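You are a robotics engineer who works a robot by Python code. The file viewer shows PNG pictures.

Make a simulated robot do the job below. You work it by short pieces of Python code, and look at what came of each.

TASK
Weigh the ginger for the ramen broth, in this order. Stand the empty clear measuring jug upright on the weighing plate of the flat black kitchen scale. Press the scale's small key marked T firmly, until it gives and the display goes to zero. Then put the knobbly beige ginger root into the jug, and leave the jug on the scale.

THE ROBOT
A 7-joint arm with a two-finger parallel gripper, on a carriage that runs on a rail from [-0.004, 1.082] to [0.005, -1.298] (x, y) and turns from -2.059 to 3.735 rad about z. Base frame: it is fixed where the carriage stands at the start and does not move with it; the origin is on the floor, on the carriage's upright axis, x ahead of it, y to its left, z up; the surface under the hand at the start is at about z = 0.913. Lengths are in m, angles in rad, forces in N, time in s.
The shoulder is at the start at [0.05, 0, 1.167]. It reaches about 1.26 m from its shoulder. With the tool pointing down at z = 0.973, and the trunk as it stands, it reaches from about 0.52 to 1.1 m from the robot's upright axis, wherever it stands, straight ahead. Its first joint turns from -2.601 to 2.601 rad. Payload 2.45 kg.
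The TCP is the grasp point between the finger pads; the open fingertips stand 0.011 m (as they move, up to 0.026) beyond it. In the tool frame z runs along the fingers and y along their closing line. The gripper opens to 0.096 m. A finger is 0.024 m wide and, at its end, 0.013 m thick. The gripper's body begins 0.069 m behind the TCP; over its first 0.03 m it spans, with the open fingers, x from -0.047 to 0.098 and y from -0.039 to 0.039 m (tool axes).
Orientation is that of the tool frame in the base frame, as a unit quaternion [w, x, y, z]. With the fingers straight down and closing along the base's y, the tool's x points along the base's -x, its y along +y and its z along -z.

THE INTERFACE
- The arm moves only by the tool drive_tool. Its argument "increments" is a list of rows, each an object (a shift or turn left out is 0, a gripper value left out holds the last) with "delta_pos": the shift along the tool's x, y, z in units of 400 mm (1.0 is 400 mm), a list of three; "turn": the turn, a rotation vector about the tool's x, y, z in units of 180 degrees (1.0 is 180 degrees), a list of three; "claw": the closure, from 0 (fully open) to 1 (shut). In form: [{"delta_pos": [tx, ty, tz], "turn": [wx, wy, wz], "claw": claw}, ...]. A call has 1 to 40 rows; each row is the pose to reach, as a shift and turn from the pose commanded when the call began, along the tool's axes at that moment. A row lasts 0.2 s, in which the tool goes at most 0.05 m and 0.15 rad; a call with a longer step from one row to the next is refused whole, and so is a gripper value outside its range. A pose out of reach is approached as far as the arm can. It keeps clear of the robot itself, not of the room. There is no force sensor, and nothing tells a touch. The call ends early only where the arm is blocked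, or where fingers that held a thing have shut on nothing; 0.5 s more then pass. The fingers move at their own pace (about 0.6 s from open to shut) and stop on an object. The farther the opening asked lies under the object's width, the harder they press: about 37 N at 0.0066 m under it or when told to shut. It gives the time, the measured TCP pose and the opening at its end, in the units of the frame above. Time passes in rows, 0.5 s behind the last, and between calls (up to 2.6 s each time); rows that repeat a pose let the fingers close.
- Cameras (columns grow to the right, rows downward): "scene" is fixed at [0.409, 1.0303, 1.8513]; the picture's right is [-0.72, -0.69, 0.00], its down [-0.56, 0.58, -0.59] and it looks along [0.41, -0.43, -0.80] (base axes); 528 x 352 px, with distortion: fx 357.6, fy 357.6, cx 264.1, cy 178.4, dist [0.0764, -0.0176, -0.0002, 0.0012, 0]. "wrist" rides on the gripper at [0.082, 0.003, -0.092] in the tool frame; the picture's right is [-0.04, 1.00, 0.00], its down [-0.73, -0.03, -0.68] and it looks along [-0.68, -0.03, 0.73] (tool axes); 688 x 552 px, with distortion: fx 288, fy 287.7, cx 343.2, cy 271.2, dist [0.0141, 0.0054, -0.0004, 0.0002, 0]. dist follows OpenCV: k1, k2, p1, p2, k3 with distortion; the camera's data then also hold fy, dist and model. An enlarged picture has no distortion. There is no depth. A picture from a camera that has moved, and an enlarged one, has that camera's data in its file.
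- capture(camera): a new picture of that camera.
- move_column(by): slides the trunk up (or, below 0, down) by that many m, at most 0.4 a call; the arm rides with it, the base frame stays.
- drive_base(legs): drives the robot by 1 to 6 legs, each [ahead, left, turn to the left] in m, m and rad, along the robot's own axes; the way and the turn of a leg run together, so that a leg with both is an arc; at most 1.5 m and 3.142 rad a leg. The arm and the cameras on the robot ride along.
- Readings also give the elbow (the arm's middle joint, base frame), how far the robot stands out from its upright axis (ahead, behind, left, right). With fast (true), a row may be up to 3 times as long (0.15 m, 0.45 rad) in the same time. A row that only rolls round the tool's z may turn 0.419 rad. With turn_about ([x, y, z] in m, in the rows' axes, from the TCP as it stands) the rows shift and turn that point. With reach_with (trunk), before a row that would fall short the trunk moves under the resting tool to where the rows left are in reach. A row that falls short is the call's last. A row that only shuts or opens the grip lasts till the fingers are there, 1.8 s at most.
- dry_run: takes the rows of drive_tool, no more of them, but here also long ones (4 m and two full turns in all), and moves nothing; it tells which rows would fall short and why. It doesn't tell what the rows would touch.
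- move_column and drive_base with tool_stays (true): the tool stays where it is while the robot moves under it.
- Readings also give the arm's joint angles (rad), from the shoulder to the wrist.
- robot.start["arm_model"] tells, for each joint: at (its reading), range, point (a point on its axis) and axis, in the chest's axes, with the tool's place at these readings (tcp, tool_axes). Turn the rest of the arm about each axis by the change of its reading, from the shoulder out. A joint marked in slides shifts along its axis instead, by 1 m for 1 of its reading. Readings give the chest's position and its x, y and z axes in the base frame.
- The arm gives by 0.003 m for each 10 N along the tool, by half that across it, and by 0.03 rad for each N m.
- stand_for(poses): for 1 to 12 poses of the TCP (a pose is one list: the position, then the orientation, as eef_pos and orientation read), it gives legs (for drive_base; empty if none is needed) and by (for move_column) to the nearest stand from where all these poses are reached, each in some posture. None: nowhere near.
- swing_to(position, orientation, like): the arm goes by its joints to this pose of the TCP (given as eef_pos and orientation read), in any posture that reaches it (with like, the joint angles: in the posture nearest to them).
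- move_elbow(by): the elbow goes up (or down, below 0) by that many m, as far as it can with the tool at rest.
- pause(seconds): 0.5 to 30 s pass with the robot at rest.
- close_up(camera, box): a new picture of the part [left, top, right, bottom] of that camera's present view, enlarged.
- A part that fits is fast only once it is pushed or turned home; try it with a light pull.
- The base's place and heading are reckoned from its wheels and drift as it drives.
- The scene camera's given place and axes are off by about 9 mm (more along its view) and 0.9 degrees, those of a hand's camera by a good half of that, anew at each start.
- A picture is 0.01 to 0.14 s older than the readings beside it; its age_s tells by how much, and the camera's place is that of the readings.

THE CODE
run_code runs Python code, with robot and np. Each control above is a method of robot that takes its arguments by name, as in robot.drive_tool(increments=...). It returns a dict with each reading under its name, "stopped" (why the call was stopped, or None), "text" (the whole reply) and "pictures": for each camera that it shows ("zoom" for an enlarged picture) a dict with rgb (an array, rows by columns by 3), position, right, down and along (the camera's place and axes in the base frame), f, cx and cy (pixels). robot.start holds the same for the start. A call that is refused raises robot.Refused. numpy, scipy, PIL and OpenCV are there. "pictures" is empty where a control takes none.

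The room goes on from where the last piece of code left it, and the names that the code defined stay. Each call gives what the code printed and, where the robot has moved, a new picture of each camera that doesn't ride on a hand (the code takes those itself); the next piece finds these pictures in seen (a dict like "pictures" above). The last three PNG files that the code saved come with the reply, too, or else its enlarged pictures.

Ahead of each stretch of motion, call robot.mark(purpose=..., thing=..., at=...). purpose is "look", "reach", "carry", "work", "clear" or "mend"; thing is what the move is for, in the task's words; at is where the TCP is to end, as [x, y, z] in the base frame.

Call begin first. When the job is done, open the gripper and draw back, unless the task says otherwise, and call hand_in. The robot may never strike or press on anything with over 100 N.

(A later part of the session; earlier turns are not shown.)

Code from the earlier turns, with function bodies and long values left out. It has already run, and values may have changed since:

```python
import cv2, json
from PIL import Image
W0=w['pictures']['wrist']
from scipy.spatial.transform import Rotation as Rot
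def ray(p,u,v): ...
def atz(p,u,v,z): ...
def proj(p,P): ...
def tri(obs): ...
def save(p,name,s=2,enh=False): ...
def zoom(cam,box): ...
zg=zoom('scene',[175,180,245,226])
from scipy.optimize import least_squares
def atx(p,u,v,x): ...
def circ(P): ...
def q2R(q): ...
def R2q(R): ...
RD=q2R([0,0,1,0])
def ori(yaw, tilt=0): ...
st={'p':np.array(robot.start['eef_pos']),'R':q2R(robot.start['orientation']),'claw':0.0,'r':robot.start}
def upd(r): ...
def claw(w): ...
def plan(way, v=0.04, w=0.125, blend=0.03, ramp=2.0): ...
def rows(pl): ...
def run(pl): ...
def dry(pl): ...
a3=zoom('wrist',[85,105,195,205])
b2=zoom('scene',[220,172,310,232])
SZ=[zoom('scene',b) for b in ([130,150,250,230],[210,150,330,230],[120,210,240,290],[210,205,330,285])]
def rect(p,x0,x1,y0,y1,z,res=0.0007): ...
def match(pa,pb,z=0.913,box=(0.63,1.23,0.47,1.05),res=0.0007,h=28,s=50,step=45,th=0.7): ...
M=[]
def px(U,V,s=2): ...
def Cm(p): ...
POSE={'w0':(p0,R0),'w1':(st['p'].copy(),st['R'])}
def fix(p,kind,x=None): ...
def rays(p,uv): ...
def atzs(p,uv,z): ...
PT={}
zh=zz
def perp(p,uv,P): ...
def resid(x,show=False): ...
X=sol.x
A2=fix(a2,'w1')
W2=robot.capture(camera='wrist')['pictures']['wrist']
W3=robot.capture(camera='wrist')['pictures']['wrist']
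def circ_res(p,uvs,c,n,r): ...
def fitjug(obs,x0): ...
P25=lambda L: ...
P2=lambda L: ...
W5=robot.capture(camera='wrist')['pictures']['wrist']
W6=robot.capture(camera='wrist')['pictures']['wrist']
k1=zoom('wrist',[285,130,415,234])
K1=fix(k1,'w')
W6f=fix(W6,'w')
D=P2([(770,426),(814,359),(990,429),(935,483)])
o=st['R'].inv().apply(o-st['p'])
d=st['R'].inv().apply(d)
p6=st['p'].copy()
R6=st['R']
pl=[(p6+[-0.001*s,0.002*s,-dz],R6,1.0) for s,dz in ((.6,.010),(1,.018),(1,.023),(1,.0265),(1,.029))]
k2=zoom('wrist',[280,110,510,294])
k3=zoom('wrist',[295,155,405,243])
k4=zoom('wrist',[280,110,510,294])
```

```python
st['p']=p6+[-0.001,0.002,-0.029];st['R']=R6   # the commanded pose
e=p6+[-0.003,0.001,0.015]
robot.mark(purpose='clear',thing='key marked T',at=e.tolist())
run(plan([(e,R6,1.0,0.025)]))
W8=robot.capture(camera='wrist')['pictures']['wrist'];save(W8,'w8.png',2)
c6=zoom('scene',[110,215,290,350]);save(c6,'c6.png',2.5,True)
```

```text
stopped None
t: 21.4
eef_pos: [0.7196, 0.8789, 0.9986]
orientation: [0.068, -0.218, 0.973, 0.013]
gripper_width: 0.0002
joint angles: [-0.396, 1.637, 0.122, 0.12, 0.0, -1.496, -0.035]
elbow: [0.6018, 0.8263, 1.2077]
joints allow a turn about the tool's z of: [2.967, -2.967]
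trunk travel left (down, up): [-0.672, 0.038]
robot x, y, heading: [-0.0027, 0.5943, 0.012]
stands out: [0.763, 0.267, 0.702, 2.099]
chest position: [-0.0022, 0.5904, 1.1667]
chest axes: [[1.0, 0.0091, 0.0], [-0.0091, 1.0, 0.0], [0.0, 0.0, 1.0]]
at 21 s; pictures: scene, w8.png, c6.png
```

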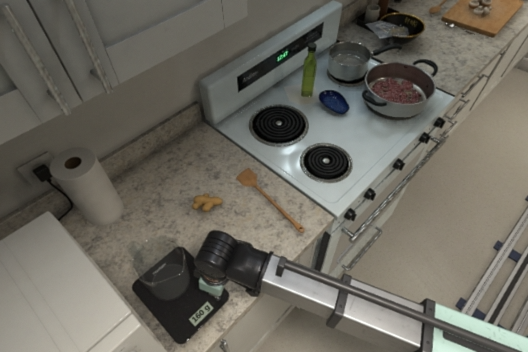

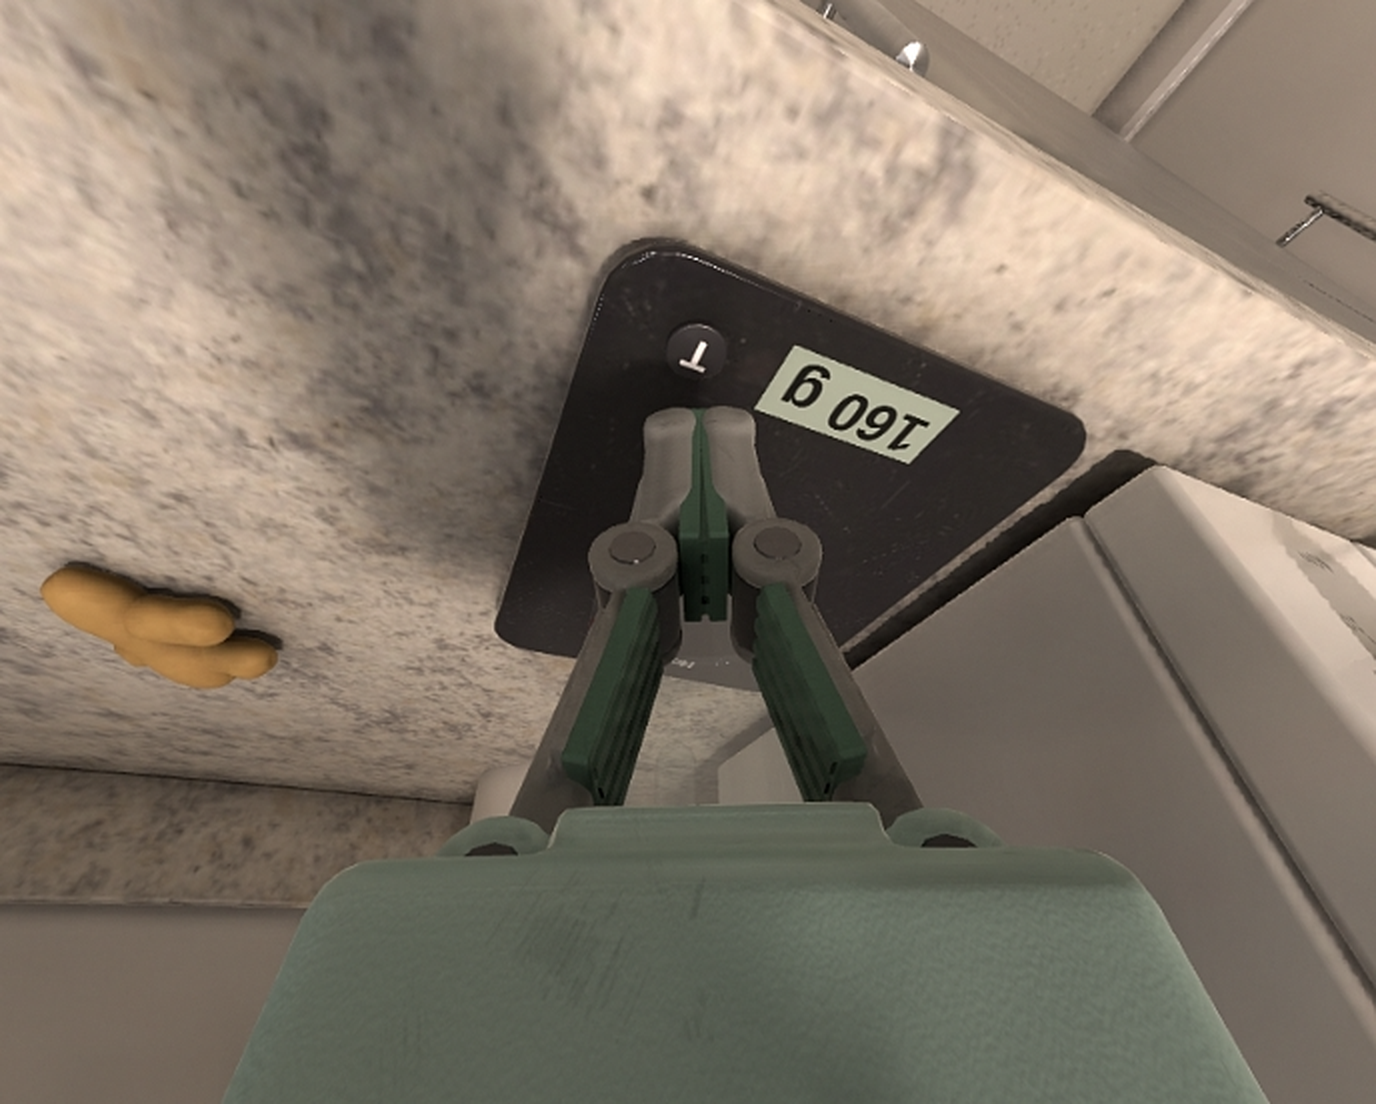

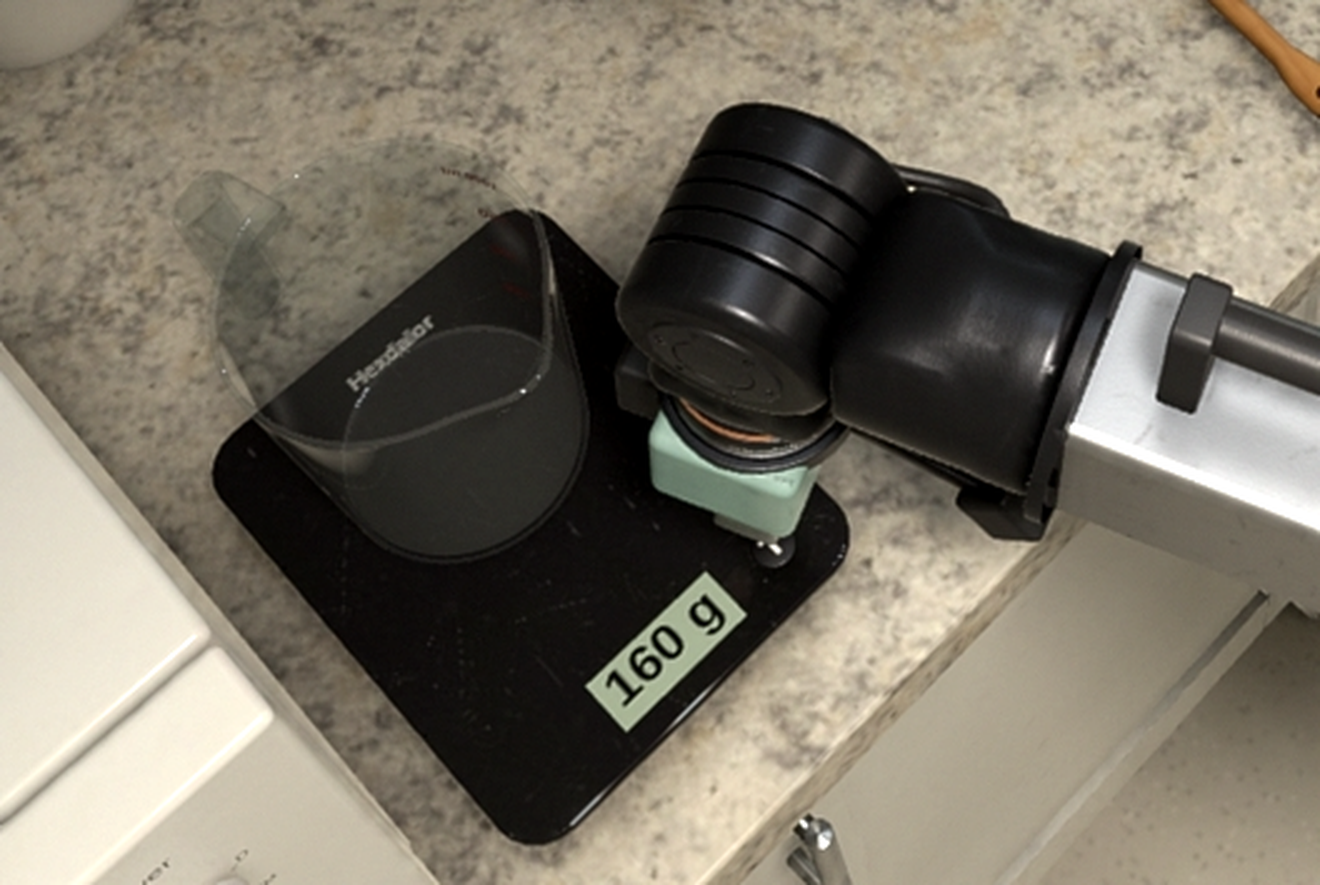

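```python
k5=zoom('wrist',[280,110,510,294]);save(k5,'k5.png',1)
r=robot.pause(seconds=1.0);upd(r);print(r['t'])
k6=zoom('wrist',[280,110,510,294]);save(k6,'k6.png',1)
```

```text
22.4
at 22 s; pictures: scene, k5.png, k6.png
```

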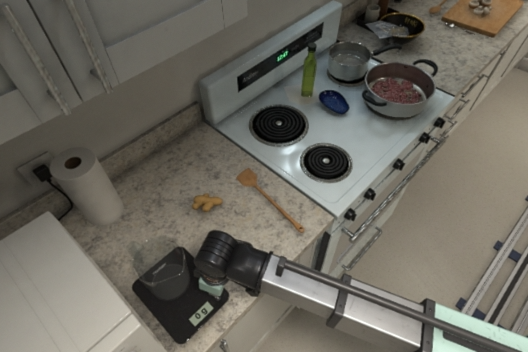

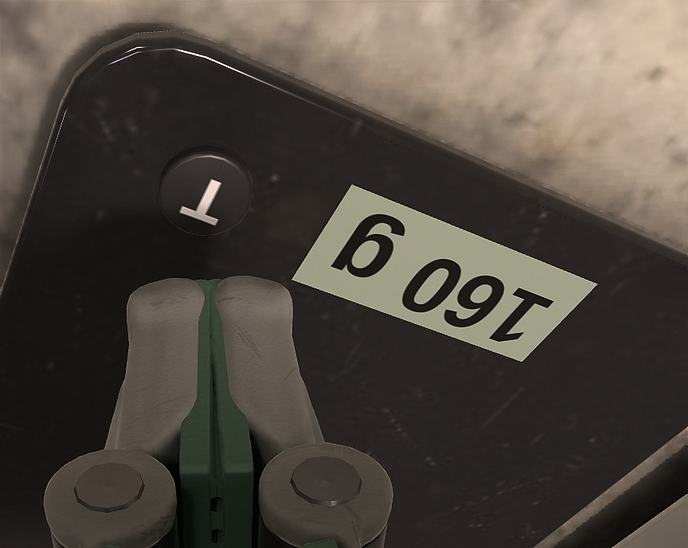

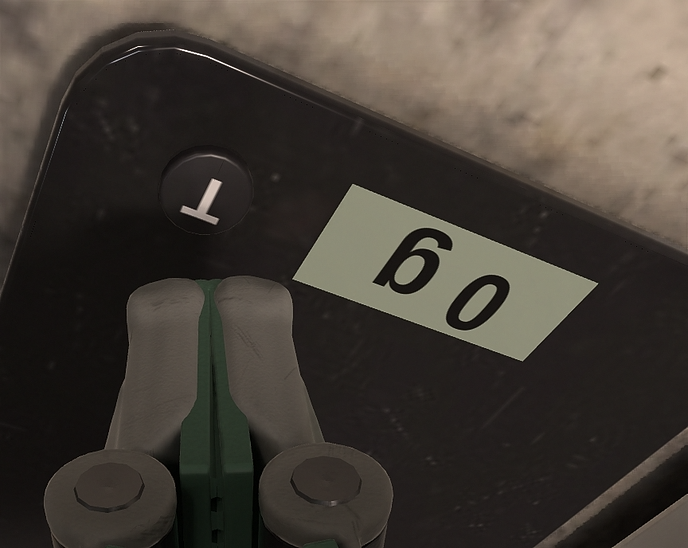

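```python
for wp in (W5,W6,W8):
    for sp in SZ:
        m=match(fix(sp,'s'),fix(wp,'w'),z=0.915,s=12,box=(0.67,1.2,0.55,0.845))
        if m: print(len(m),np.median([x[3] for x in m],0)); M.append((('s',sp),('w',wp),m))
for i,a in enumerate(D): PT['d%d'%i].append(('w',W6,a))
for i,a in enumerate([(292,279),(352,184),(598,283),(524,361)]): PT['d%d'%i].append(('w',k6,a))
Xold=X.copy()
sol=least_squares(resid,X,loss='soft_l1',x_scale=.01);X=sol.x;print(X);_=resid(X,True)
```

```text
38 [0.0001 0.0022 0.    ]
7 [0.0002 0.0021 0.    ]
8 [-0.0073  0.0024  0.    ]
1 [-0.0049  0.0045  0.    ]
24 [-0.0046  0.0023  0.    ]
8 [-0.0031  0.0029  0.    ]
2 [-0.0063  0.0035  0.    ]
1 [-0.006   0.0046  0.    ]
24 [-0.0056  0.0029  0.    ]
9 [-0.0045  0.0036  0.    ]
[ 0.0026 -0.0034 -0.0142  0.0206 -0.0028  0.0053 -0.0022  0.0017  0.0031
  0.0025  0.0045  0.0051 -0.0039 -0.0019 -0.0009  0.9112]
s w0 38 [-0.0001 -0.    ] [0.0002 0.0002]
s w1 13 [-0.0001 -0.0003] [0.0002 0.0011]
s w1 18 [-0.0002 -0.0002] [0.0003 0.0002]
s w1 1 [ 0.0003 -0.0002] [0. 0.]
s w0 9 [0.     0.0001] [0.0001 0.0001]
s w1 10 [-0.0001 -0.0005] [0.0002 0.0012]
s w1 2 [0.0001 0.    ] [0.0002 0.0002]
s w1 5 [-0.  0.] [0.0002 0.0001]
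s w1 17 [-0.  0.] [0.0002 0.0002]
s w1 2 [-0.0003  0.0002] [0. 0.]
s w1 16 [0.     0.0001] [0.0002 0.0002]
w0 w1 11 [0.     0.0002] [0.0002 0.0005]
w0 w1 16 [-0.0001 -0.    ] [0.0002 0.0002]
s w 38 [0.0003 0.0006] [0.0007 0.0017]
s w 7 [0.0001 0.0002] [0.0001 0.0001]
s w 8 [-0.0003 -0.    ] [0.0004 0.0006]
s w 1 [-0.0006 -0.0007] [0. 0.]
s w 24 [-0.0005  0.0002] [0.0002 0.0002]
s w 8 [-0.0008  0.0001] [0.0002 0.0003]
s w 2 [ 0.0008 -0.0004] [0.0002 0.0007]
s w 1 [ 0.001  -0.0011] [0. 0.]
s w 24 [ 0.001  -0.0005] [0.0004 0.0003]
s w 9 [ 0.0006 -0.0006] [0.0003 0.0002]
d0 [0.7328 0.9064 0.9301] [0.0002 0.0002 0.0007 0.0004]
d1 [0.7088 0.9064 0.9303] [0.0004 0.0004 0.0011 0.0004]
d2 [0.709  0.9667 0.9298] [0.0004 0.0005 0.0011 0.0003]
d3 [0.7328 0.9668 0.93  ] [0.0001 0.0001 0.0006 0.0005]
d4 [0.7243 0.8819 0.9327] [0.0001 0.0001]
d5 [0.7165 0.8822 0.9331] [0. 0.]
j0 [0.7902 0.6872 1.0328] [0.0001 0.0001]
j1 [0.7819 0.6712 1.0326] [0. 0.]
j2 [0.7884 0.6878 1.0065] [0. 0.]
j3 [0.7804 0.6723 1.0063] [0. 0.]
j4 [0.7866 0.6885 0.9787] [0.0001 0.0001]
j5 [0.779  0.6735 0.9782] [0. 0.]
b0 [1.0499 0.2785 0.921 ] [0.0008 0.0008]
b1 [0.8079 0.3052 0.9206] [0.0007 0.0007]
tip w1 [ 0.0015 -0.0004  0.0007]
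tip w1 [ 0.0016 -0.0014  0.    ]
tip w1 [ 0.0017 -0.0001 -0.0006]
tip w1 [ 0.0012 -0.0009 -0.0011]
tip s [-0.0004 -0.0009  0.0009]
tip s [ 0.0001 -0.0003  0.0005]
tip s [ 0.0029 -0.0034  0.0026]
at 22 s; pictures: none, as the robot has not moved
```

```python
from scipy import ndimage as ndi
def gmask(p):
    h=cv2.cvtColor(cv2.GaussianBlur(p['rgb'],(0,0),0.7),cv2.COLOR_RGB2HSV)
    return ndi.binary_fill_holes((h[...,1]>115)&(h[...,0]>8)&(h[...,0]<28))
ZC=X[15]
g=np.stack(np.meshgrid(np.arange(.91,1.04,.001),np.arange(.64,.77,.001),np.arange(ZC,ZC+.05,.001),indexing='ij'),-1)
V=g.reshape(-1,3)
for p,k in ((zg,'s'),(a3,'w'),(W0,'w0'),(W5,'w'),(W6,'w'),(W8,'w'),(W3,'w')):
    q=fix(p,k);m=gmask(p);uv=np.round(proj(q,V)).astype(int)
    ins=(uv[:,0]>=0)&(uv[:,1]>=0)&(uv[:,0]<m.shape[1])&(uv[:,1]<m.shape[0])
    keep=np.ones(len(V),bool);keep[ins]=m[uv[ins,1],uv[ins,0]];V=V[keep];print(len(V))
print('centroid',V.mean(0),V.min(0),V.max(0))
ya=38;u_=np.array([np.cos(np.radians(ya)),np.sin(np.radians(ya)),0]);v_=np.array([-u_[1],u_[0],0]);gc=V.mean(0)
a=(V-gc)@u_;b=(V-gc)@v_
for s in np.arange(a.min(),a.max(),.004):
    k=(a>=s)&(a<s+.004);print('%.3f  b %.3f %.3f w %.3f  z %.3f %.3f'%(s+.002,b[k].min(),b[k].max(),np.ptp(b[k]),V[k,2].min(),V[k,2].max()))
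C6=fix(c6,'s')
rimc=P25([(213,320),(226,375),(262,418),(320,447),(232,243),(290,175),(400,137),(470,145),(520,187)])
print(circ(atzs(C6,rimc,ZC+.0183+.144)),circ(atzs(C6,P25([(365,525),(410,556),(460,563),(520,543),(570,492),(590,420)]),ZC+.019)))
```

```text
221752
189494
165075
152488
110406
107591
107109
centroid [0.9711 0.7076 0.9275] [0.92   0.663  0.9112] [1.013  0.748  0.9612]
-0.055  b 0.004 0.011 w 0.007  z 0.959 0.961
-0.051  b -0.013 0.007 w 0.021  z 0.919 0.961
-0.047  b -0.022 0.008 w 0.030  z 0.913 0.942
-0.043  b -0.023 0.011 w 0.034  z 0.911 0.944
-0.039  b -0.025 0.021 w 0.046  z 0.911 0.949
-0.035  b -0.027 0.022 w 0.048  z 0.911 0.949
-0.031  b -0.027 0.030 w 0.057  z 0.911 0.954
-0.027  b -0.027 0.034 w 0.061  z 0.911 0.957
-0.023  b -0.027 0.034 w 0.061  z 0.911 0.957
-0.019  b -0.026 0.035 w 0.061  z 0.911 0.957
-0.015  b -0.026 0.033 w 0.059  z 0.911 0.956
-0.011  b -0.026 0.033 w 0.059  z 0.911 0.954
-0.007  b -0.026 0.032 w 0.057  z 0.911 0.955
-0.003  b -0.035 0.032 w 0.068  z 0.911 0.956
0.001  b -0.037 0.032 w 0.069  z 0.911 0.955
0.005  b -0.038 0.032 w 0.070  z 0.911 0.954
0.009  b -0.036 0.032 w 0.067  z 0.911 0.953
0.013  b -0.034 0.031 w 0.065  z 0.911 0.950
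0.017  b -0.031 0.029 w 0.060  z 0.911 0.948
0.021  b -0.029 0.028 w 0.058  z 0.911 0.946
0.025  b -0.027 0.027 w 0.054  z 0.911 0.943
0.029  b -0.024 0.026 w 0.050  z 0.911 0.940
0.033  b -0.021 0.024 w 0.045  z 0.911 0.938
0.037  b -0.020 0.023 w 0.042  z 0.911 0.935
0.041  b -0.017 0.019 w 0.036  z 0.911 0.931
(array([0.8448, 0.9379]), np.float64(0.05978973683401452), np.float64(0.0007499167931821997)) (array([0.8429, 0.9383]), np.float64(0.049127447969533965), np.float64(0.00022525059963461692))
at 22 s; pictures: none, as the robot has not moved
```

```python
def gmask(q,c=(0.975,0.70,0.925)):
    h=cv2.cvtColor(cv2.GaussianBlur(q['rgb'],(0,0),0.7),cv2.COLOR_RGB2HSV)
    m=(h[...,1]>118)&(h[...,0]>8)&(h[...,0]<28)
    return ndi.binary_fill_holes(m)
views=[(zg,'s'),(a3,'w'),(W0,'w0'),(W5,'w'),(W6,'w'),(W8,'w'),(W3,'w')]
tiles=[]
for p,k in views:
    q=fix(p,k);m=gmask(q);im=q['rgb'].copy();im[m^ndi.binary_erosion(m)]=[0,255,0]
    uv=np.round(proj(q,V)).astype(int);ok=(uv[:,0]>=0)&(uv[:,1]>=0)&(uv[:,0]<m.shape[1])&(uv[:,1]<m.shape[0]);uv=uv[ok]
    mm=np.zeros_like(m);mm[uv[:,1],uv[:,0]]=1;mm=ndi.binary_closing(mm,iterations=2);im[mm^ndi.binary_erosion(mm)]=[255,0,0]
    lo=np.maximum(uv.min(0)-15,0);hi=uv.max(0)+15
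    tiles.append(cv2.resize(im[lo[1]:hi[1],lo[0]:hi[0]],(340,340)))
tiles.append(tiles[0]*0)
Image.fromarray(np.vstack([np.hstack(tiles[:4]),np.hstack(tiles[4:])])).save('t.png')
```

```text
at 22 s; pictures: t.png
```

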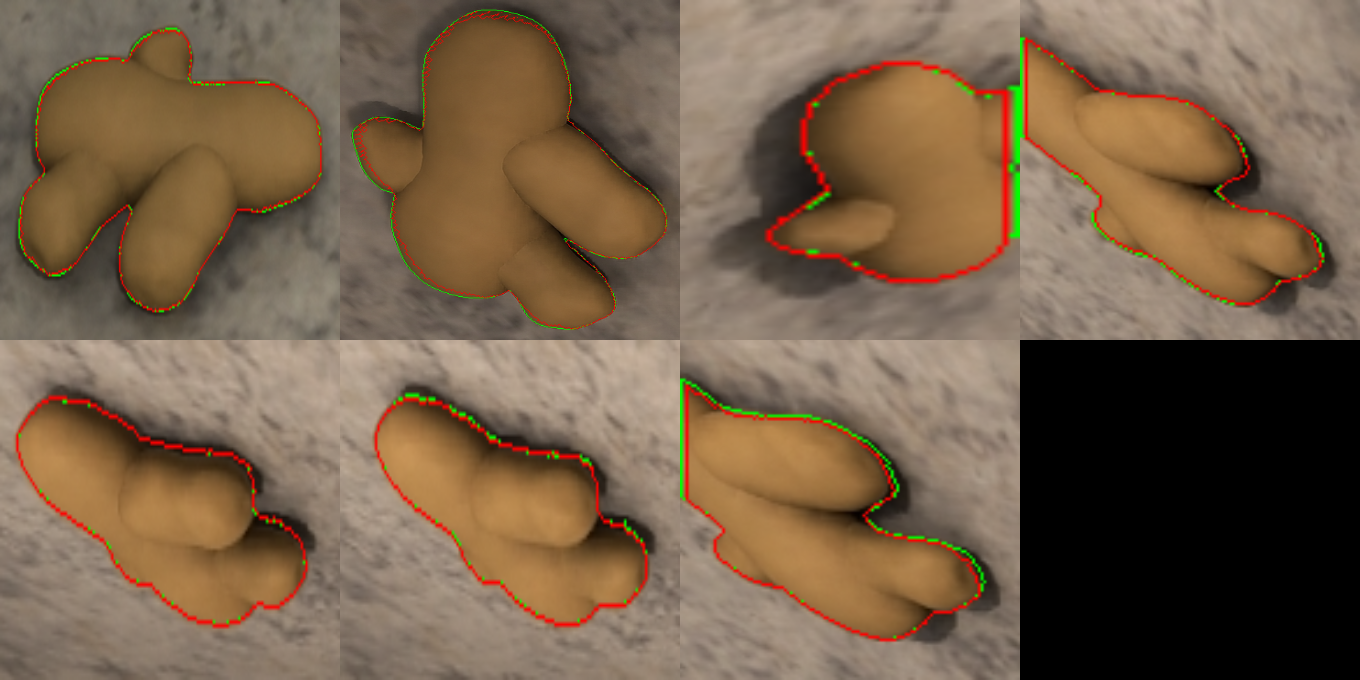

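```python
def gp(u,v): return [0.90+u*.0002,0.771-v*.0002]
E0=[(gp(250,455),.013,(.019,.0145,.0125),38),(gp(320,400),.013,(.02,.013,.0115),38),(gp(390,345),.013,(.02,.0135,.012),38),(gp(450,305),.013,(.02,.016,.013),38),(gp(500,262),.013,(.014,.0125,.011),38),
    (gp(283,330),.017,(.015,.0125,.009),97),(gp(272,255),.017,(.014,.013,.009),97),(gp(412,235),.012,(.014,.011,.008),88),(gp(418,165),.012,(.012,.012,.0085),88),(gp(450,410),.012,(.011,.009,.006),-55)]
e0=np.array([[*c,ZC+z,*r] for c,z,r,y in E0]);ey=np.radians([e[3] for e in E0])
OB=[]
for p,k in views+[(W2,'w')]:
    q=fix(p,k);m=gmask(q);lab,nl=ndi.label(m)
    uv=np.round(proj(q,e0[:,:3])).astype(int);ids=[lab[v,u] for u,v in uv if 0<=u<m.shape[1] and 0<=v<m.shape[0] and lab[v,u]]
    m=lab==np.bincount(ids).argmax()
    big=cv2.resize(m.astype(np.float32),None,fx=4,fy=4)>0.5
    cn=max(cv2.findContours(big.astype(np.uint8),cv2.RETR_EXTERNAL,cv2.CHAIN_APPROX_NONE)[0],key=len)[:,0];cn=(cn+.5)/4-.5
    cn=cn[(cn[:,0]>2)&(cn[:,0]<m.shape[1]-3)];cn=cn[::max(1,len(cn)//(140 if 'dist' not in p else 70))]
    OB.append((q,rays(q,cn)))
def eR(i,x): return Rot.from_euler('ZYX',[ey[i]+x[0],x[1],x[2]]).as_matrix()
def gres(x):
    e=x[:90].reshape(10,9);sh=x[90:].reshape(-1,3);r=[];Rs=[eR(i,e[i,6:]) for i in range(10)]
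    for (q,d),s in zip(OB,sh):
        dd=[]
        for i in range(10):
            o=((q['position']+s-e[i,:3])@Rs[i])/e[i,3:6];t=(d@Rs[i])/e[i,3:6];t/=np.linalg.norm(t,axis=1)[:,None]
            w=o-t*(t@o)[:,None];nw=np.linalg.norm(w,axis=1);dd.append((nw-1)/np.linalg.norm(w/nw[:,None]/e[i,3:6],axis=1))
        r.append(np.min(dd,0)/.0005)
    r+=[((e[:,:3]-e0[:,:3])/.003).ravel(),((e[:,3:6]-e0[:,3:6])/.002).ravel(),e[:,6:].ravel()/.15,sh.ravel()/.0007,np.minimum(e[:,2]-e[:,5]-ZC,0)/.0005]
    return np.concatenate(r)
s=least_squares(gres,np.r_[np.c_[e0,np.zeros((10,3))].ravel(),np.zeros(3*len(OB))],loss='soft_l1',x_scale='jac',max_nfev=40)
EL=s.x[:90].reshape(10,9);print(np.c_[EL[:,:2],EL[:,2]-ZC,EL[:,3:]],s.fun[:700].std(),s.x[90:].reshape(-1,3))
sp=np.random.default_rng(0).normal(size=(4000,3));sp/=np.linalg.norm(sp,axis=1)[:,None]
GP=np.vstack([EL[i,:3]+(sp*EL[i,3:6])@eR(i,EL[i,6:]).T for i in range(10)])
o_=EL[0,:3]*[1,1,0]+[0,0,ZC];L=np.c_[(GP-o_)@u_,(GP-o_)@v_,GP[:,2]-ZC]
im=np.full((1000,900,3),255,np.uint8)
for k in range(-3,9): cv2.line(im,(250+70*k,0),(250+70*k,1000),(200,200,200) if k else (0,0,0))
for k in range(-5,6): cv2.line(im,(0,380+70*k),(900,380+70*k),(200,200,200) if k else (0,0,0))
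cm=cv2.applyColorMap(np.arange(256,dtype=np.uint8),cv2.COLORMAP_JET)[:,0,::-1]
for a,b,z in L[np.argsort(L[:,2])]: cv2.circle(im,(int(250+a*7000),int(380-b*7000)),3,cm[int(np.clip(z/.035*255,0,255))].tolist(),-1)
for a,b,z in L[np.argsort(L[:,1])]: cv2.circle(im,(int(250+a*7000),int(980-z*7000)),3,cm[int(np.clip(b/.04*255,0,255))].tolist(),-1)
Image.fromarray(im).save('gm.png')
# hand body, from the scene picture at the first stop
def onplane(p,ps,uv,ax,val):
    o,d=ray(p,*uv);P,R=POSE[ps];o=R.inv().apply(o-P);d=R.inv().apply(d);return o+d*(val-o[ax])/d[ax]
B2=fix(b2,'s',Xold)
print('green',[onplane(B2,'w1',px(*a,2.5),1,.038) for a in [(597,460),(884,312),(590,250)]])
print('black',[onplane(B2,'w1',px(*a,2.5),0,-.046) for a in [(380,407),(272,262),(372,258),(258,120)]])
ZH=fix(zh,'s',Xold)
print('cam',[onplane(ZH,'w0',px(*a),1,.015+Xold[13]) for a in [(668,245),(700,316),(722,212)]],'bracket',[onplane(ZH,'w0',px(*a),1,.005+Xold[13]) for a in [(575,160),(675,235)]])
```

```text
[[ 0.9562  0.6813  0.0116  0.0221  0.0141  0.0118  0.058  -0.1175 -0.1295]
 [ 0.9637  0.6896  0.0117  0.0211  0.0145  0.0122  0.0638 -0.2569 -0.0102]
 [ 0.9819  0.7016  0.0135  0.0197  0.0142  0.0135 -0.0208 -0.0612  0.0071]
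 [ 0.9891  0.7106  0.0138  0.0246  0.0165  0.0138  0.1384 -0.2456 -0.1832]
 [ 0.9995  0.7201  0.0165  0.0099  0.0124  0.0106 -0.0074  0.0258 -0.2243]
 [ 0.9575  0.7045  0.0141  0.0206  0.0112  0.0131 -0.0398 -0.0218 -0.0549]
 [ 0.9563  0.7187  0.0133  0.0146  0.012   0.0125 -0.6116  0.621   0.0116]
 [ 0.9852  0.7242  0.0119  0.0142  0.0095  0.0082  0.0048  0.0075  0.0024]
 [ 0.9858  0.7362  0.0132  0.0121  0.0107  0.0116 -0.2987 -0.0372  0.011 ]
 [ 0.99    0.6921  0.0148  0.0136  0.0093  0.0086 -0.51    0.2089 -0.0003]] 0.7286753530063712 [[-0.0004 -0.0002 -0.0002]
 [ 0.0008  0.0006 -0.0019]
 [-0.0006  0.0006  0.0006]
 [-0.0008 -0.0006 -0.    ]
 [-0.0003  0.      0.0003]
 [-0.0004 -0.      0.001 ]
 [ 0.0003 -0.0015  0.0002]
 [ 0.0002  0.0003  0.0011]]
green [array([-0.0249,  0.038 , -0.08  ]), array([ 0.021 ,  0.038 , -0.0802]), array([-0.0252,  0.038 , -0.1281])]
black [array([-0.046 ,  0.0166, -0.0822]), array([-0.046 , -0.0136, -0.0799]), array([-0.046 ,  0.0178, -0.1177]), array([-0.046 , -0.0133, -0.1125])]
cam [array([ 0.0765,  0.0197, -0.1064]), array([ 0.0911,  0.0197, -0.091 ]), array([ 0.0901,  0.0197, -0.1214])] bracket [array([ 0.037 ,  0.0097, -0.1123]), array([ 0.0727,  0.0097, -0.1037])]
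at 22 s; pictures: gm.png
```

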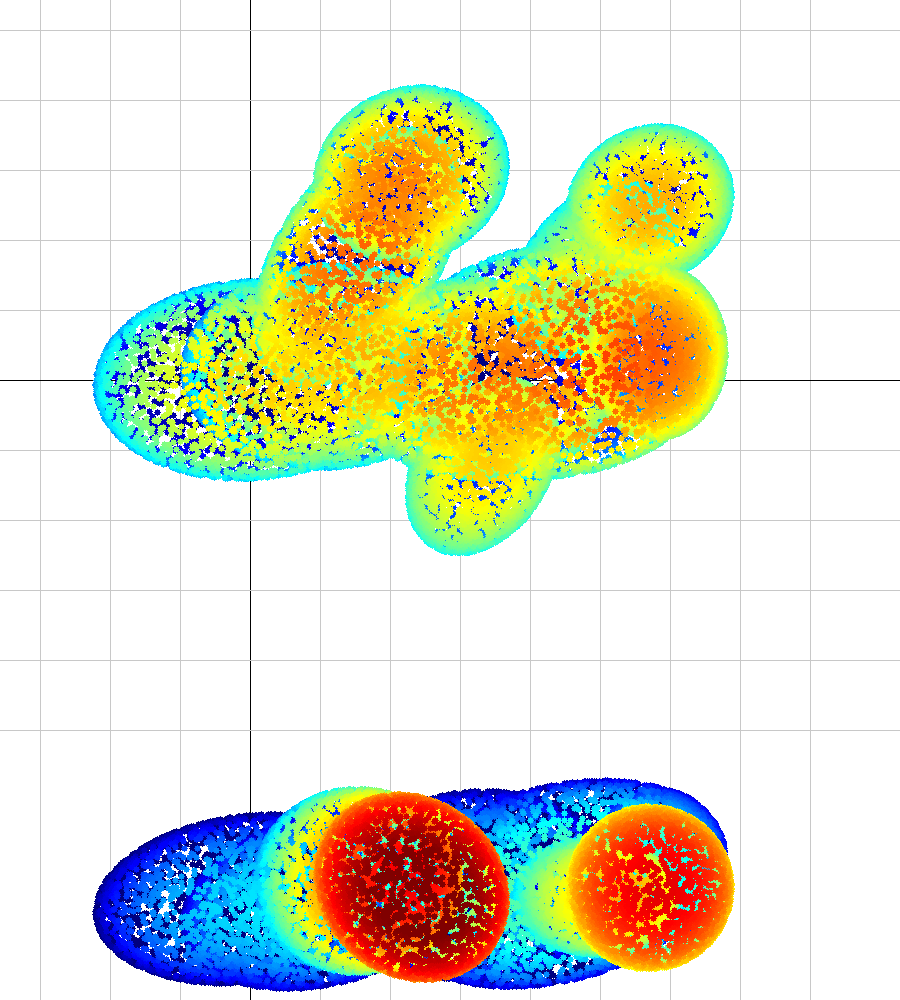

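```python
from scipy.optimize import minimize
from scipy.spatial import ConvexHull
def boxpts(x0,x1,y0,y1,z0,z1,n=5):
    g=np.stack(np.meshgrid(np.linspace(x0,x1,n),np.linspace(y0,y1,n),np.linspace(z0,z1,n)),-1).reshape(-1,3);return g
def hand(w):
    h=w/2;P=[boxpts(-.026,.026,-.038,.038,-.13,-.077,7),boxpts(-.012,.012,-.039,.039,-.08,-.066),boxpts(-.047,-.026,-.018,.018,-.12,-.079),boxpts(.07,.1,-.018,.021,-.125,-.08),boxpts(.03,.075,-.008,.01,-.125,-.102)]
    for s in(1,-1):
        P+=[boxpts(-.012,.012,s*h,s*(h+.013),-.015,.0255),boxpts(-.0135,.0135,s*h,s*(h+.0215),-.026,-.010),boxpts(-.012,.012,s*.02,s*max(.037,h+.018),-.066,-.026)]
    return np.vstack(P)
JB=np.array([0.8435,0.938,ZC+.0187])
def jugdist(P):  # signed: distance to the wall, positive inside or above
    r=np.linalg.norm(P[:,:2]-JB[:2],axis=1);h=P[:,2]-JB[2]
    rw=.0465+(.0565-.0465)*h/.144
    inside=np.where(r<.066,rw-r,r-.072)
    return np.where(h<=.144,inside,np.hypot(h-.144,np.maximum(np.abs(r-.058)-.0015,0)))
def graspT(tilt,yaw=40,front=0.002,clear=0.002):
    R=ori(yaw,tilt);lo=R.apply([.012,0,.0255]);fr=R.apply([-.012,0,.0255]);u=np.array([np.cos(np.radians(yaw)),np.sin(np.radians(yaw)),0])
    z=clear-lo[2];hz=z+fr[2];a=front-fr@u+max(0,.011-hz)*np.tan(np.radians(tilt))
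    return o_+u*a+[0,0,z],R
GH=GP[ConvexHull(GP).vertices][::12]
def ori3(yaw,tilt,roll): return Rot.from_euler('ZYX',[yaw,-tilt,roll],degrees=True)*RD
def best(Gt,tilt,cl=.004,yaw=35,w=.036):
    H=hand(w);out=None
    def con(x):
        R=ori3(yaw,tilt,x[3]*100);return np.r_[jugdist(R.apply(Gt)+x[:3]).min()-cl,jugdist(R.apply(H)+x[:3]).min()-cl].min()
    x=np.array([JB[0]-.015,JB[1]-.015,0.])
    for z in np.arange(1.08,.97,-.004):
        s=minimize(lambda y:-con([y[0],y[1],z,y[2]])+.1*y[2]**2,x,method='Nelder-Mead',options=dict(initial_simplex=x+np.r_[np.zeros((1,3)),np.diag([.003,.003,.02])],xatol=1e-4,fatol=1e-5));x=s.x
        gap=(ori3(yaw,tilt,x[2]*100).apply(Gt)[:,2].min()+z)-JB[2]-.005
        if con([x[0],x[1],z,x[2]])<0 or gap<-.002: break
        out=(round(z,3),x.copy(),round(gap,3),round(con([x[0],x[1],z,x[2]])+cl,4))
    return out
for gt in (10,20,30,40,48):
    P,R=graspT(gt);Gt=R.inv().apply(GH-P);print('grasp',gt,P,'hand low',np.sort((R.apply(hand(.05)[:843])+P)[:,2])[0]-ZC)
    for it in (0,-10,-20): print('  ',it,best(Gt,it,cl=.003))
```

```text
grasp 10 [0.946  0.6727 0.9404] hand low 0.0906161783080981
   0 None
   -10 None
   -20 (np.float64(1.068), array([ 0.8254,  0.9266, -0.0781]), np.float64(0.069), np.float64(0.0032))
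grasp 20 [0.9427 0.6699 0.9413] hand low 0.07103979888025447
   0 None
   -10 (np.float64(1.072), array([ 0.822 ,  0.9255, -0.0797]), np.float64(0.07), np.float64(0.0035))
   -20 (np.float64(1.028), array([ 0.8284,  0.9288, -0.0822]), np.float64(0.017), np.float64(0.0033))
grasp 30 [0.94   0.6677 0.9413] hand low 0.04936568009925835
   0 (np.float64(1.072), array([ 0.8187,  0.9236, -0.0641]), np.float64(0.069), np.float64(0.0037))
   -10 (np.float64(1.032), array([ 0.8278,  0.9263, -0.0628]), np.float64(0.019), np.float64(0.0031))
   -20 (np.float64(1.02), array([ 0.8381,  0.9293, -0.0473]), np.float64(0.0), np.float64(0.0044))
grasp 40 [0.9382 0.6662 0.9404] hand low 0.02625237909663669
   0 (np.float64(1.036), array([ 0.8289,  0.9247, -0.085 ]), np.float64(0.022), np.float64(0.003))
   -10 (np.float64(1.02), array([ 0.8328,  0.9293, -0.0668]), np.float64(-0.002), np.float64(0.006))
   -20 (np.float64(1.028), array([ 0.8373,  0.9338, -0.0427]), np.float64(0.001), np.float64(0.0099))
grasp 48 [0.9371 0.6653 0.9392] hand low 0.007196534328848925
   0 (np.float64(1.02), array([ 0.832 ,  0.9275, -0.0736]), np.float64(-0.0), np.float64(0.0045))
   -10 (np.float64(1.028), array([ 0.8376,  0.9323, -0.0678]), np.float64(0.001), np.float64(0.0097))
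   -20 (np.float64(1.028), array([ 0.8405,  0.9345, -0.0166]), np.float64(-0.002), np.float64(0.0112))
at 22 s; pictures: none, as the robot has not moved
```

```python
PG,RG=graspT(35,yaw=40,front=0.003);PG=PG+[0,0,.0015];print(PG)
pre=PG-RG.apply([0,0,.04])
robot.mark(purpose='reach',thing='ginger root',at=PG.tolist())
pl=plan([([0.755,0.785,1.0],ori(30,17),claw(0.02),0.04),(pre,RG,claw(0.048),0.04)],ramp=2.5)
H=hand(.03)
print([round(float((np.linalg.norm((R.apply(H)+p)[:,:2]-JB[:2],axis=1)).min()),3) for p,R,c_ in pl])
dry(pl);run(pl)
POSE['w9']=(st['p'].copy(),st['R'])
W9=robot.capture(camera='wrist')['pictures']['wrist'];save(W9,'w9.png',2)
g1=zoom('wrist',[260,130,450,282]);save(g1,'g1.png',2)
g2=zoom('scene',[180,160,280,227]);save(g2,'g2.png',2.5)
```

```text
[0.9398 0.6675 0.9425]
[0.103, 0.109, 0.124, 0.141, 0.153, 0.167, 0.187, 0.212, 0.238, 0.254, 0.26]
11 every row is in reach
stopped None
t: 25.0
eef_pos: [0.9232, 0.6508, 0.9749]
orientation: [0.282, -0.323, 0.897, 0.103]
gripper_width: 0.0469
joint angles: [0.033, 1.552, 0.161, 0.159, 0.438, -1.11, -0.826]
elbow: [0.7278, 0.574, 1.1547]
joints allow a turn about the tool's z of: [3.84, -2.094]
trunk travel left (down, up): [-0.672, 0.038]
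robot x, y, heading: [-0.0027, 0.5943, 0.012]
stands out: [0.967, 0.267, 0.702, 2.099]
chest position: [-0.0022, 0.5904, 1.1667]
chest axes: [[1.0, 0.0091, 0.0], [-0.0091, 1.0, 0.0], [0.0, 0.0, 1.0]]
at 25 s; pictures: scene, w9.png, g1.png, g2.png
```

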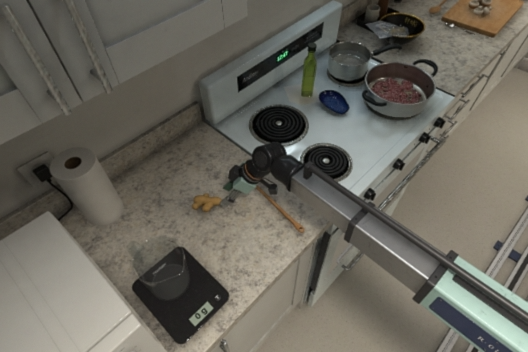

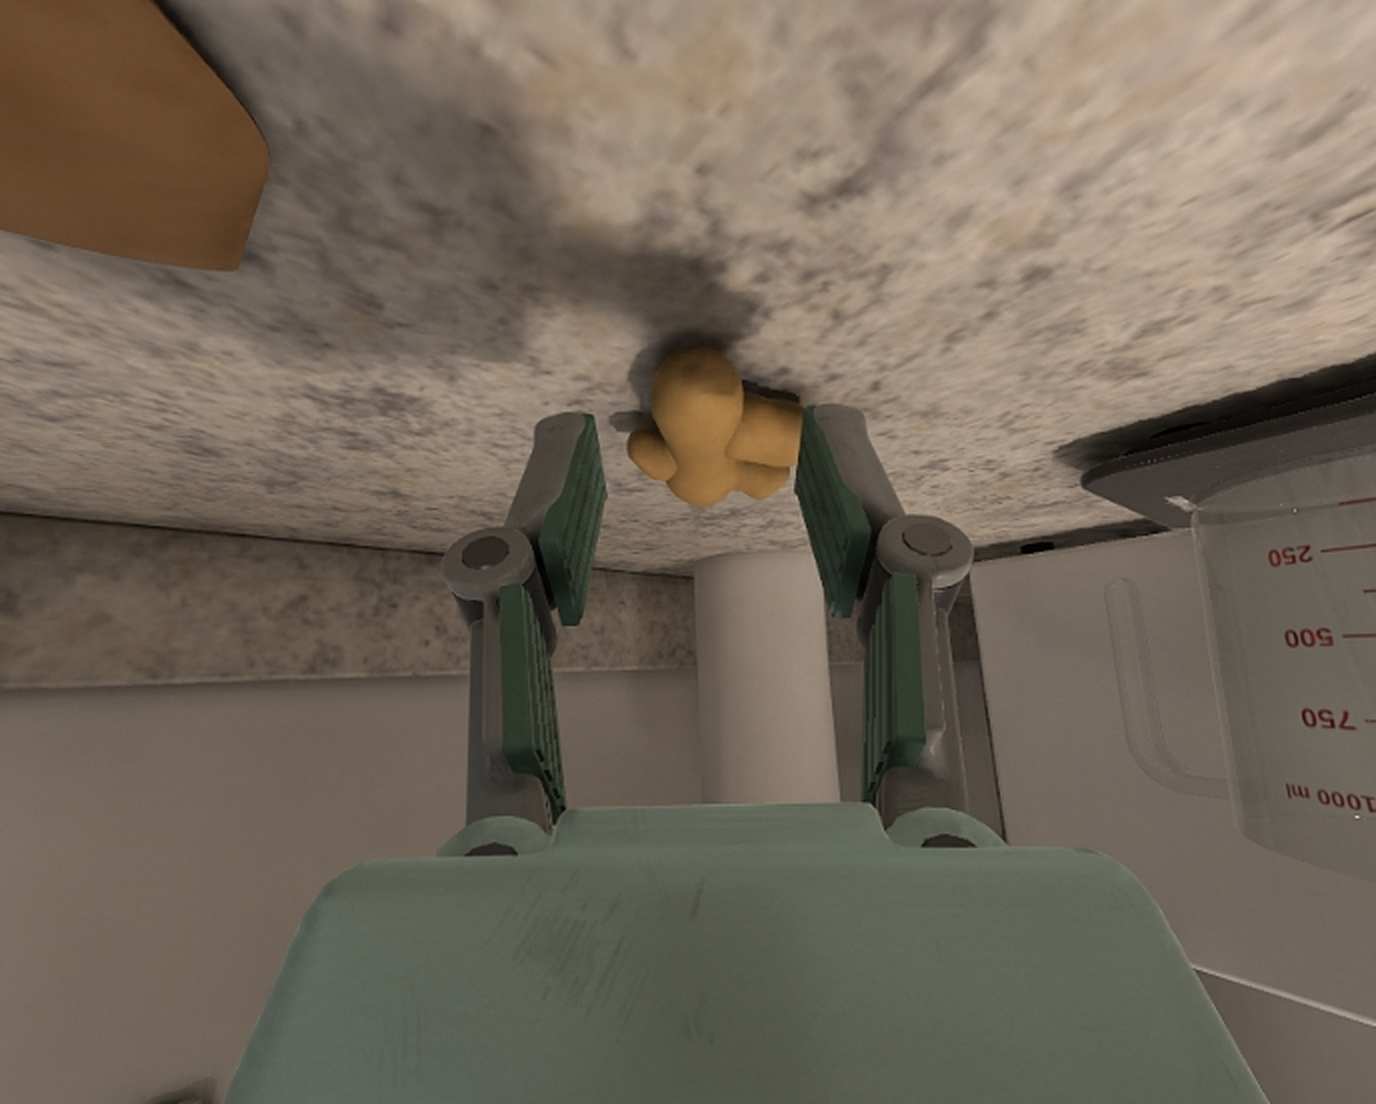

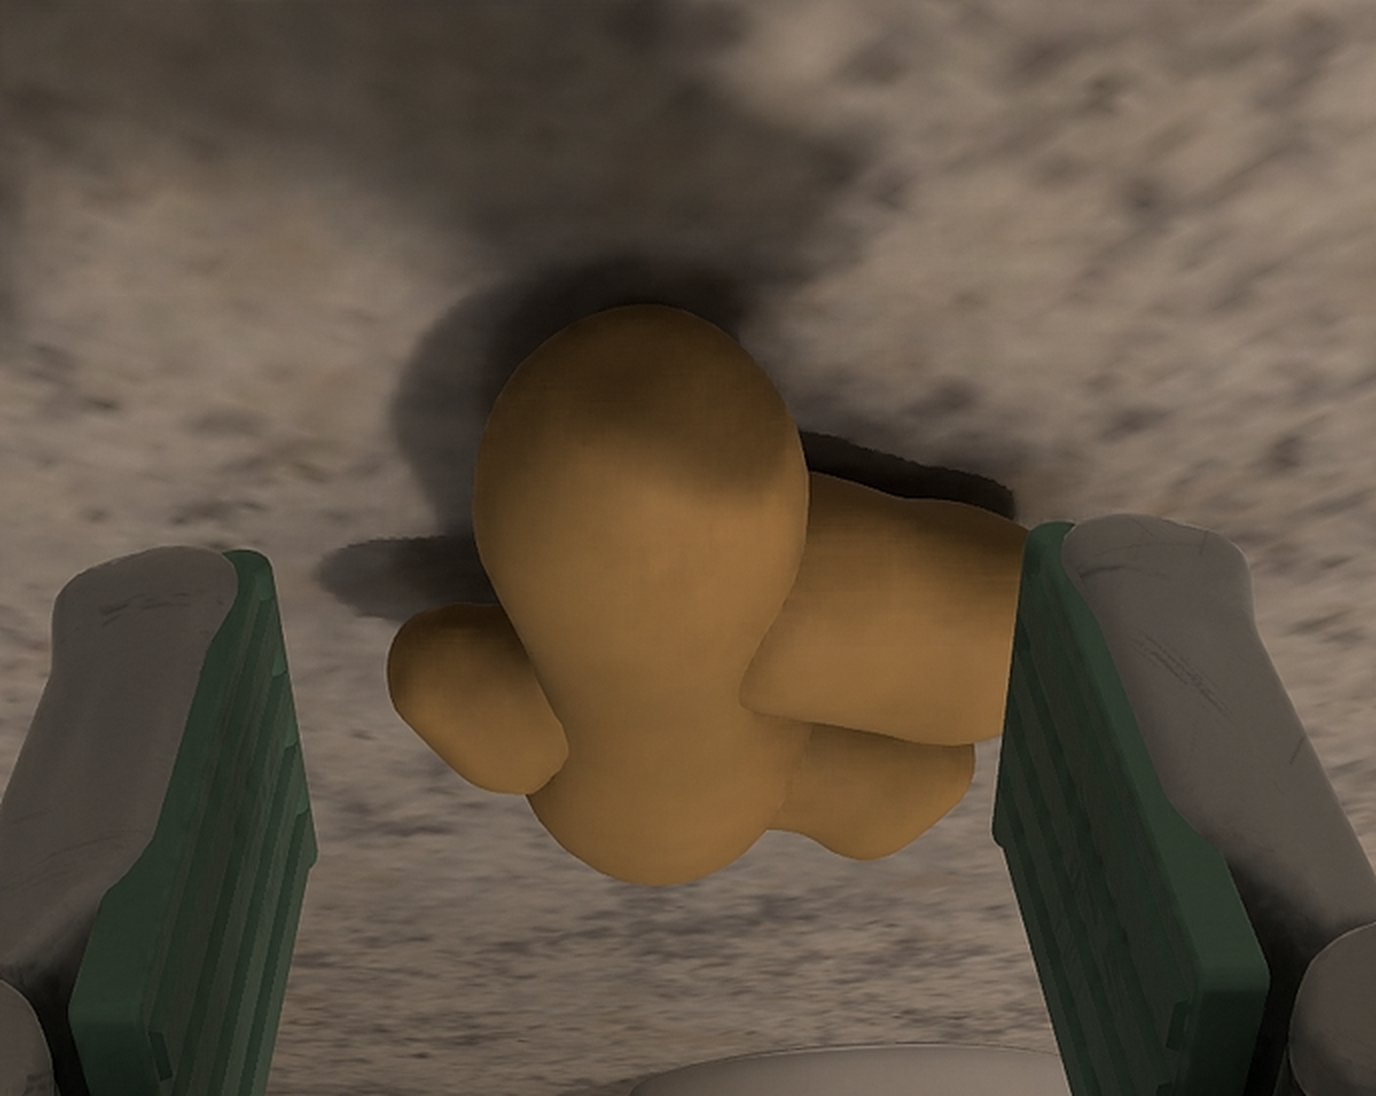

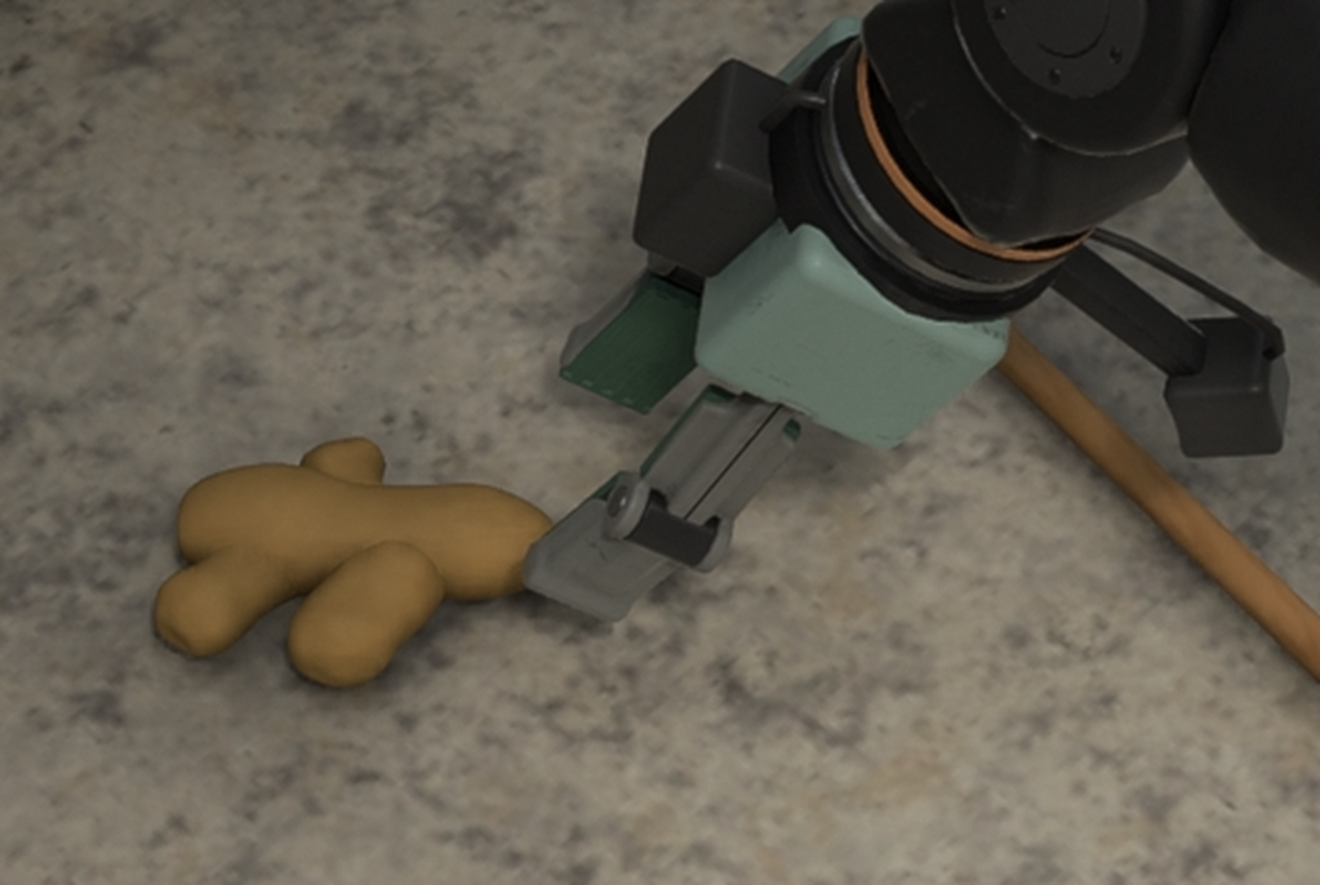

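```python
G1=fix(g1,'w');G2=fix(g2,'s')
for a,b,t in [((268,553),(648,413),[.0115,-.0235,.0255]),((316,858),(561,376),[-.0115,-.0235,.0255])]:
    P,e=tri([(G1,*px(*a)),(G2,*px(*b,2.5))]);print(P,np.array(e),'nominal',st['p']+st['R'].apply(t),'tool',st['R'].inv().apply(P-st['p']))
cn=P2([(645,303),(580,320),(520,365),(485,430),(473,500),(485,565),(720,325),(775,380),(802,440),(850,484),(950,503),(1020,524),(450,605),(400,630),(387,670),(420,735),(470,780),(550,833),(600,873),(660,886),(720,867),(760,836),(865,860),(930,830),(973,765),(820,840)])
OB.append((G1,rays(G1,cn*3)))
s=least_squares(gres,np.r_[s.x,0,0,0],loss='soft_l1',x_scale='jac',max_nfev=40)
EL=s.x[:90].reshape(10,9);print(np.c_[EL[:,:2],EL[:,2]-ZC,EL[:,3:]],s.x[90:].reshape(-1,3))
GP=np.vstack([EL[i,:3]+(sp*EL[i,3:6])@eR(i,EL[i,6:]).T for i in range(10)])
u_=np.array([np.cos(np.radians(40)),np.sin(np.radians(40)),0]);v_=np.array([-u_[1],u_[0],0])
loc=lambda P:np.c_[(P-o_)@u_,(P-o_)@v_,np.atleast_2d(P)[:,2]-ZC]
L=loc(GP)
for a in np.arange(-.02,.012,.002):
    k=L[(abs(L[:,0]-a)<.0007)];print('%.3f'%a,k[k[:,1].argmin()][1:],k[k[:,1].argmax()][1:])
print('pad corners at grasp',loc(PG+RG.apply([[.0115,0,.0255],[-.0115,0,.0255]])))
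m=match(fix(SZ[0],'s'),fix(W9,'w'),z=ZC,s=14,box=(0.85,1.1,0.58,0.8),step=25,th=.6);print(len(m),np.median([x[3] for x in m],0))
```

```text
[0.9381 0.6358 0.9481] [0.0005 0.0005] nominal [0.9421 0.6361 0.9474] tool [ 0.0138 -0.0211  0.023 ]
[0.9531 0.6482 0.9617] [0.0007 0.0007] nominal [0.9567 0.6481 0.9605] tool [-0.01   -0.0212  0.023 ]
[[ 0.9563  0.6813  0.0117  0.0221  0.0141  0.0119  0.0622 -0.1304 -0.0934]
 [ 0.9639  0.6897  0.0118  0.0211  0.0145  0.0122  0.0642 -0.2552 -0.005 ]
 [ 0.9821  0.7015  0.0135  0.0197  0.0142  0.0135 -0.0199 -0.0657  0.0069]
 [ 0.9894  0.7102  0.0133  0.0249  0.0161  0.0134  0.1318 -0.2677 -0.3679]
 [ 0.9993  0.7201  0.0171  0.0103  0.0124  0.0098 -0.0422 -0.051  -0.2916]
 [ 0.9577  0.7048  0.0139  0.021   0.0112  0.0124 -0.0425 -0.0088 -0.0383]
 [ 0.9562  0.7188  0.0136  0.0147  0.012   0.0124 -0.6438  0.6571  0.0264]
 [ 0.9854  0.7242  0.0119  0.0142  0.0095  0.0082  0.0056  0.0078  0.0027]
 [ 0.9858  0.7364  0.0133  0.012   0.0106  0.0116 -0.3532 -0.0396 -0.022 ]
 [ 0.9902  0.6921  0.015   0.0136  0.0092  0.0086 -0.5237  0.2339 -0.0092]] [[-0.0003 -0.0002 -0.0001]
 [ 0.0009  0.0007 -0.0018]
 [-0.0006  0.0007  0.0004]
 [-0.0007 -0.0005  0.0001]
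 [-0.0001  0.0001  0.0004]
 [-0.0002  0.      0.001 ]
 [ 0.0004 -0.0014  0.0004]
 [ 0.0004  0.0004  0.0012]
 [-0.0009 -0.0004 -0.0025]]
-0.020 [-0.0068  0.0091] [0.0062 0.009 ]
-0.018 [-0.0088  0.01  ] [0.0081 0.0098]
-0.016 [-0.01    0.0089] [0.0097 0.0104]
-0.014 [-0.0112  0.0097] [0.0109 0.0098]
-0.012 [-0.0123  0.0104] [0.0118 0.0098]
-0.010 [-0.0128  0.0117] [0.0125 0.0094]
-0.008 [-0.0134  0.0113] [0.0131 0.0103]
-0.006 [-0.0138  0.011 ] [0.0136 0.0114]
-0.004 [-0.014   0.0114] [0.0138 0.0105]
-0.002 [-0.0141  0.0111] [0.014  0.0115]
-0.000 [-0.0141  0.0117] [0.0141 0.0115]
0.002 [-0.014   0.0131] [0.0149 0.0143]
0.004 [-0.0139  0.012 ] [0.0196 0.0142]
0.006 [-0.0136  0.0128] [0.023  0.0141]
0.008 [-0.0132  0.0124] [0.0253 0.016 ]
0.010 [-0.0129  0.0105] [0.0299 0.0156]
pad corners at grasp [[-0.0163  0.      0.0038]
 [ 0.0026  0.      0.017 ]]
34 [0.0038 0.0027 0.    ]
at 25 s; pictures: none, as the robot has not moved
```

```python
PG2=PG+0.003*u_-0.0005*v_+[0,0,0.0003]
robot.mark(purpose='reach',thing='ginger root',at=PG2.tolist())
pl=plan([(PG2,RG,None,0.018)]);pl+=[(PG2,RG,1.0)]
run(pl);print(PG2)
POSE['w10']=(st['p'].copy(),st['R'])
g3=zoom('wrist',[260,130,450,282]);save(g3,'g3.png',2)
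g4=zoom('scene',[180,160,280,227]);save(g4,'g4.png',2.5)
W10=robot.capture(camera='wrist')['pictures']['wrist']
```

```text
stopped None
t: 27.1
eef_pos: [0.9421, 0.6713, 0.944]
orientation: [0.283, -0.327, 0.896, 0.103]
gripper_width: 0.0244
joint angles: [0.01, 1.513, 0.171, 0.169, 0.438, -1.063, -0.829]
elbow: [0.7502, 0.5918, 1.1247]
joints allow a turn about the tool's z of: [3.84, -2.094]
trunk travel left (down, up): [-0.672, 0.038]
robot x, y, heading: [-0.0027, 0.5943, 0.012]
stands out: [0.98, 0.267, 0.702, 2.099]
chest position: [-0.0023, 0.5903, 1.1667]
chest axes: [[1.0, 0.009, 0.0001], [-0.009, 1.0, 0.0001], [-0.0001, -0.0001, 1.0]]
[0.9424 0.6691 0.9428]
at 27 s; pictures: scene, g3.png, g4.png
```

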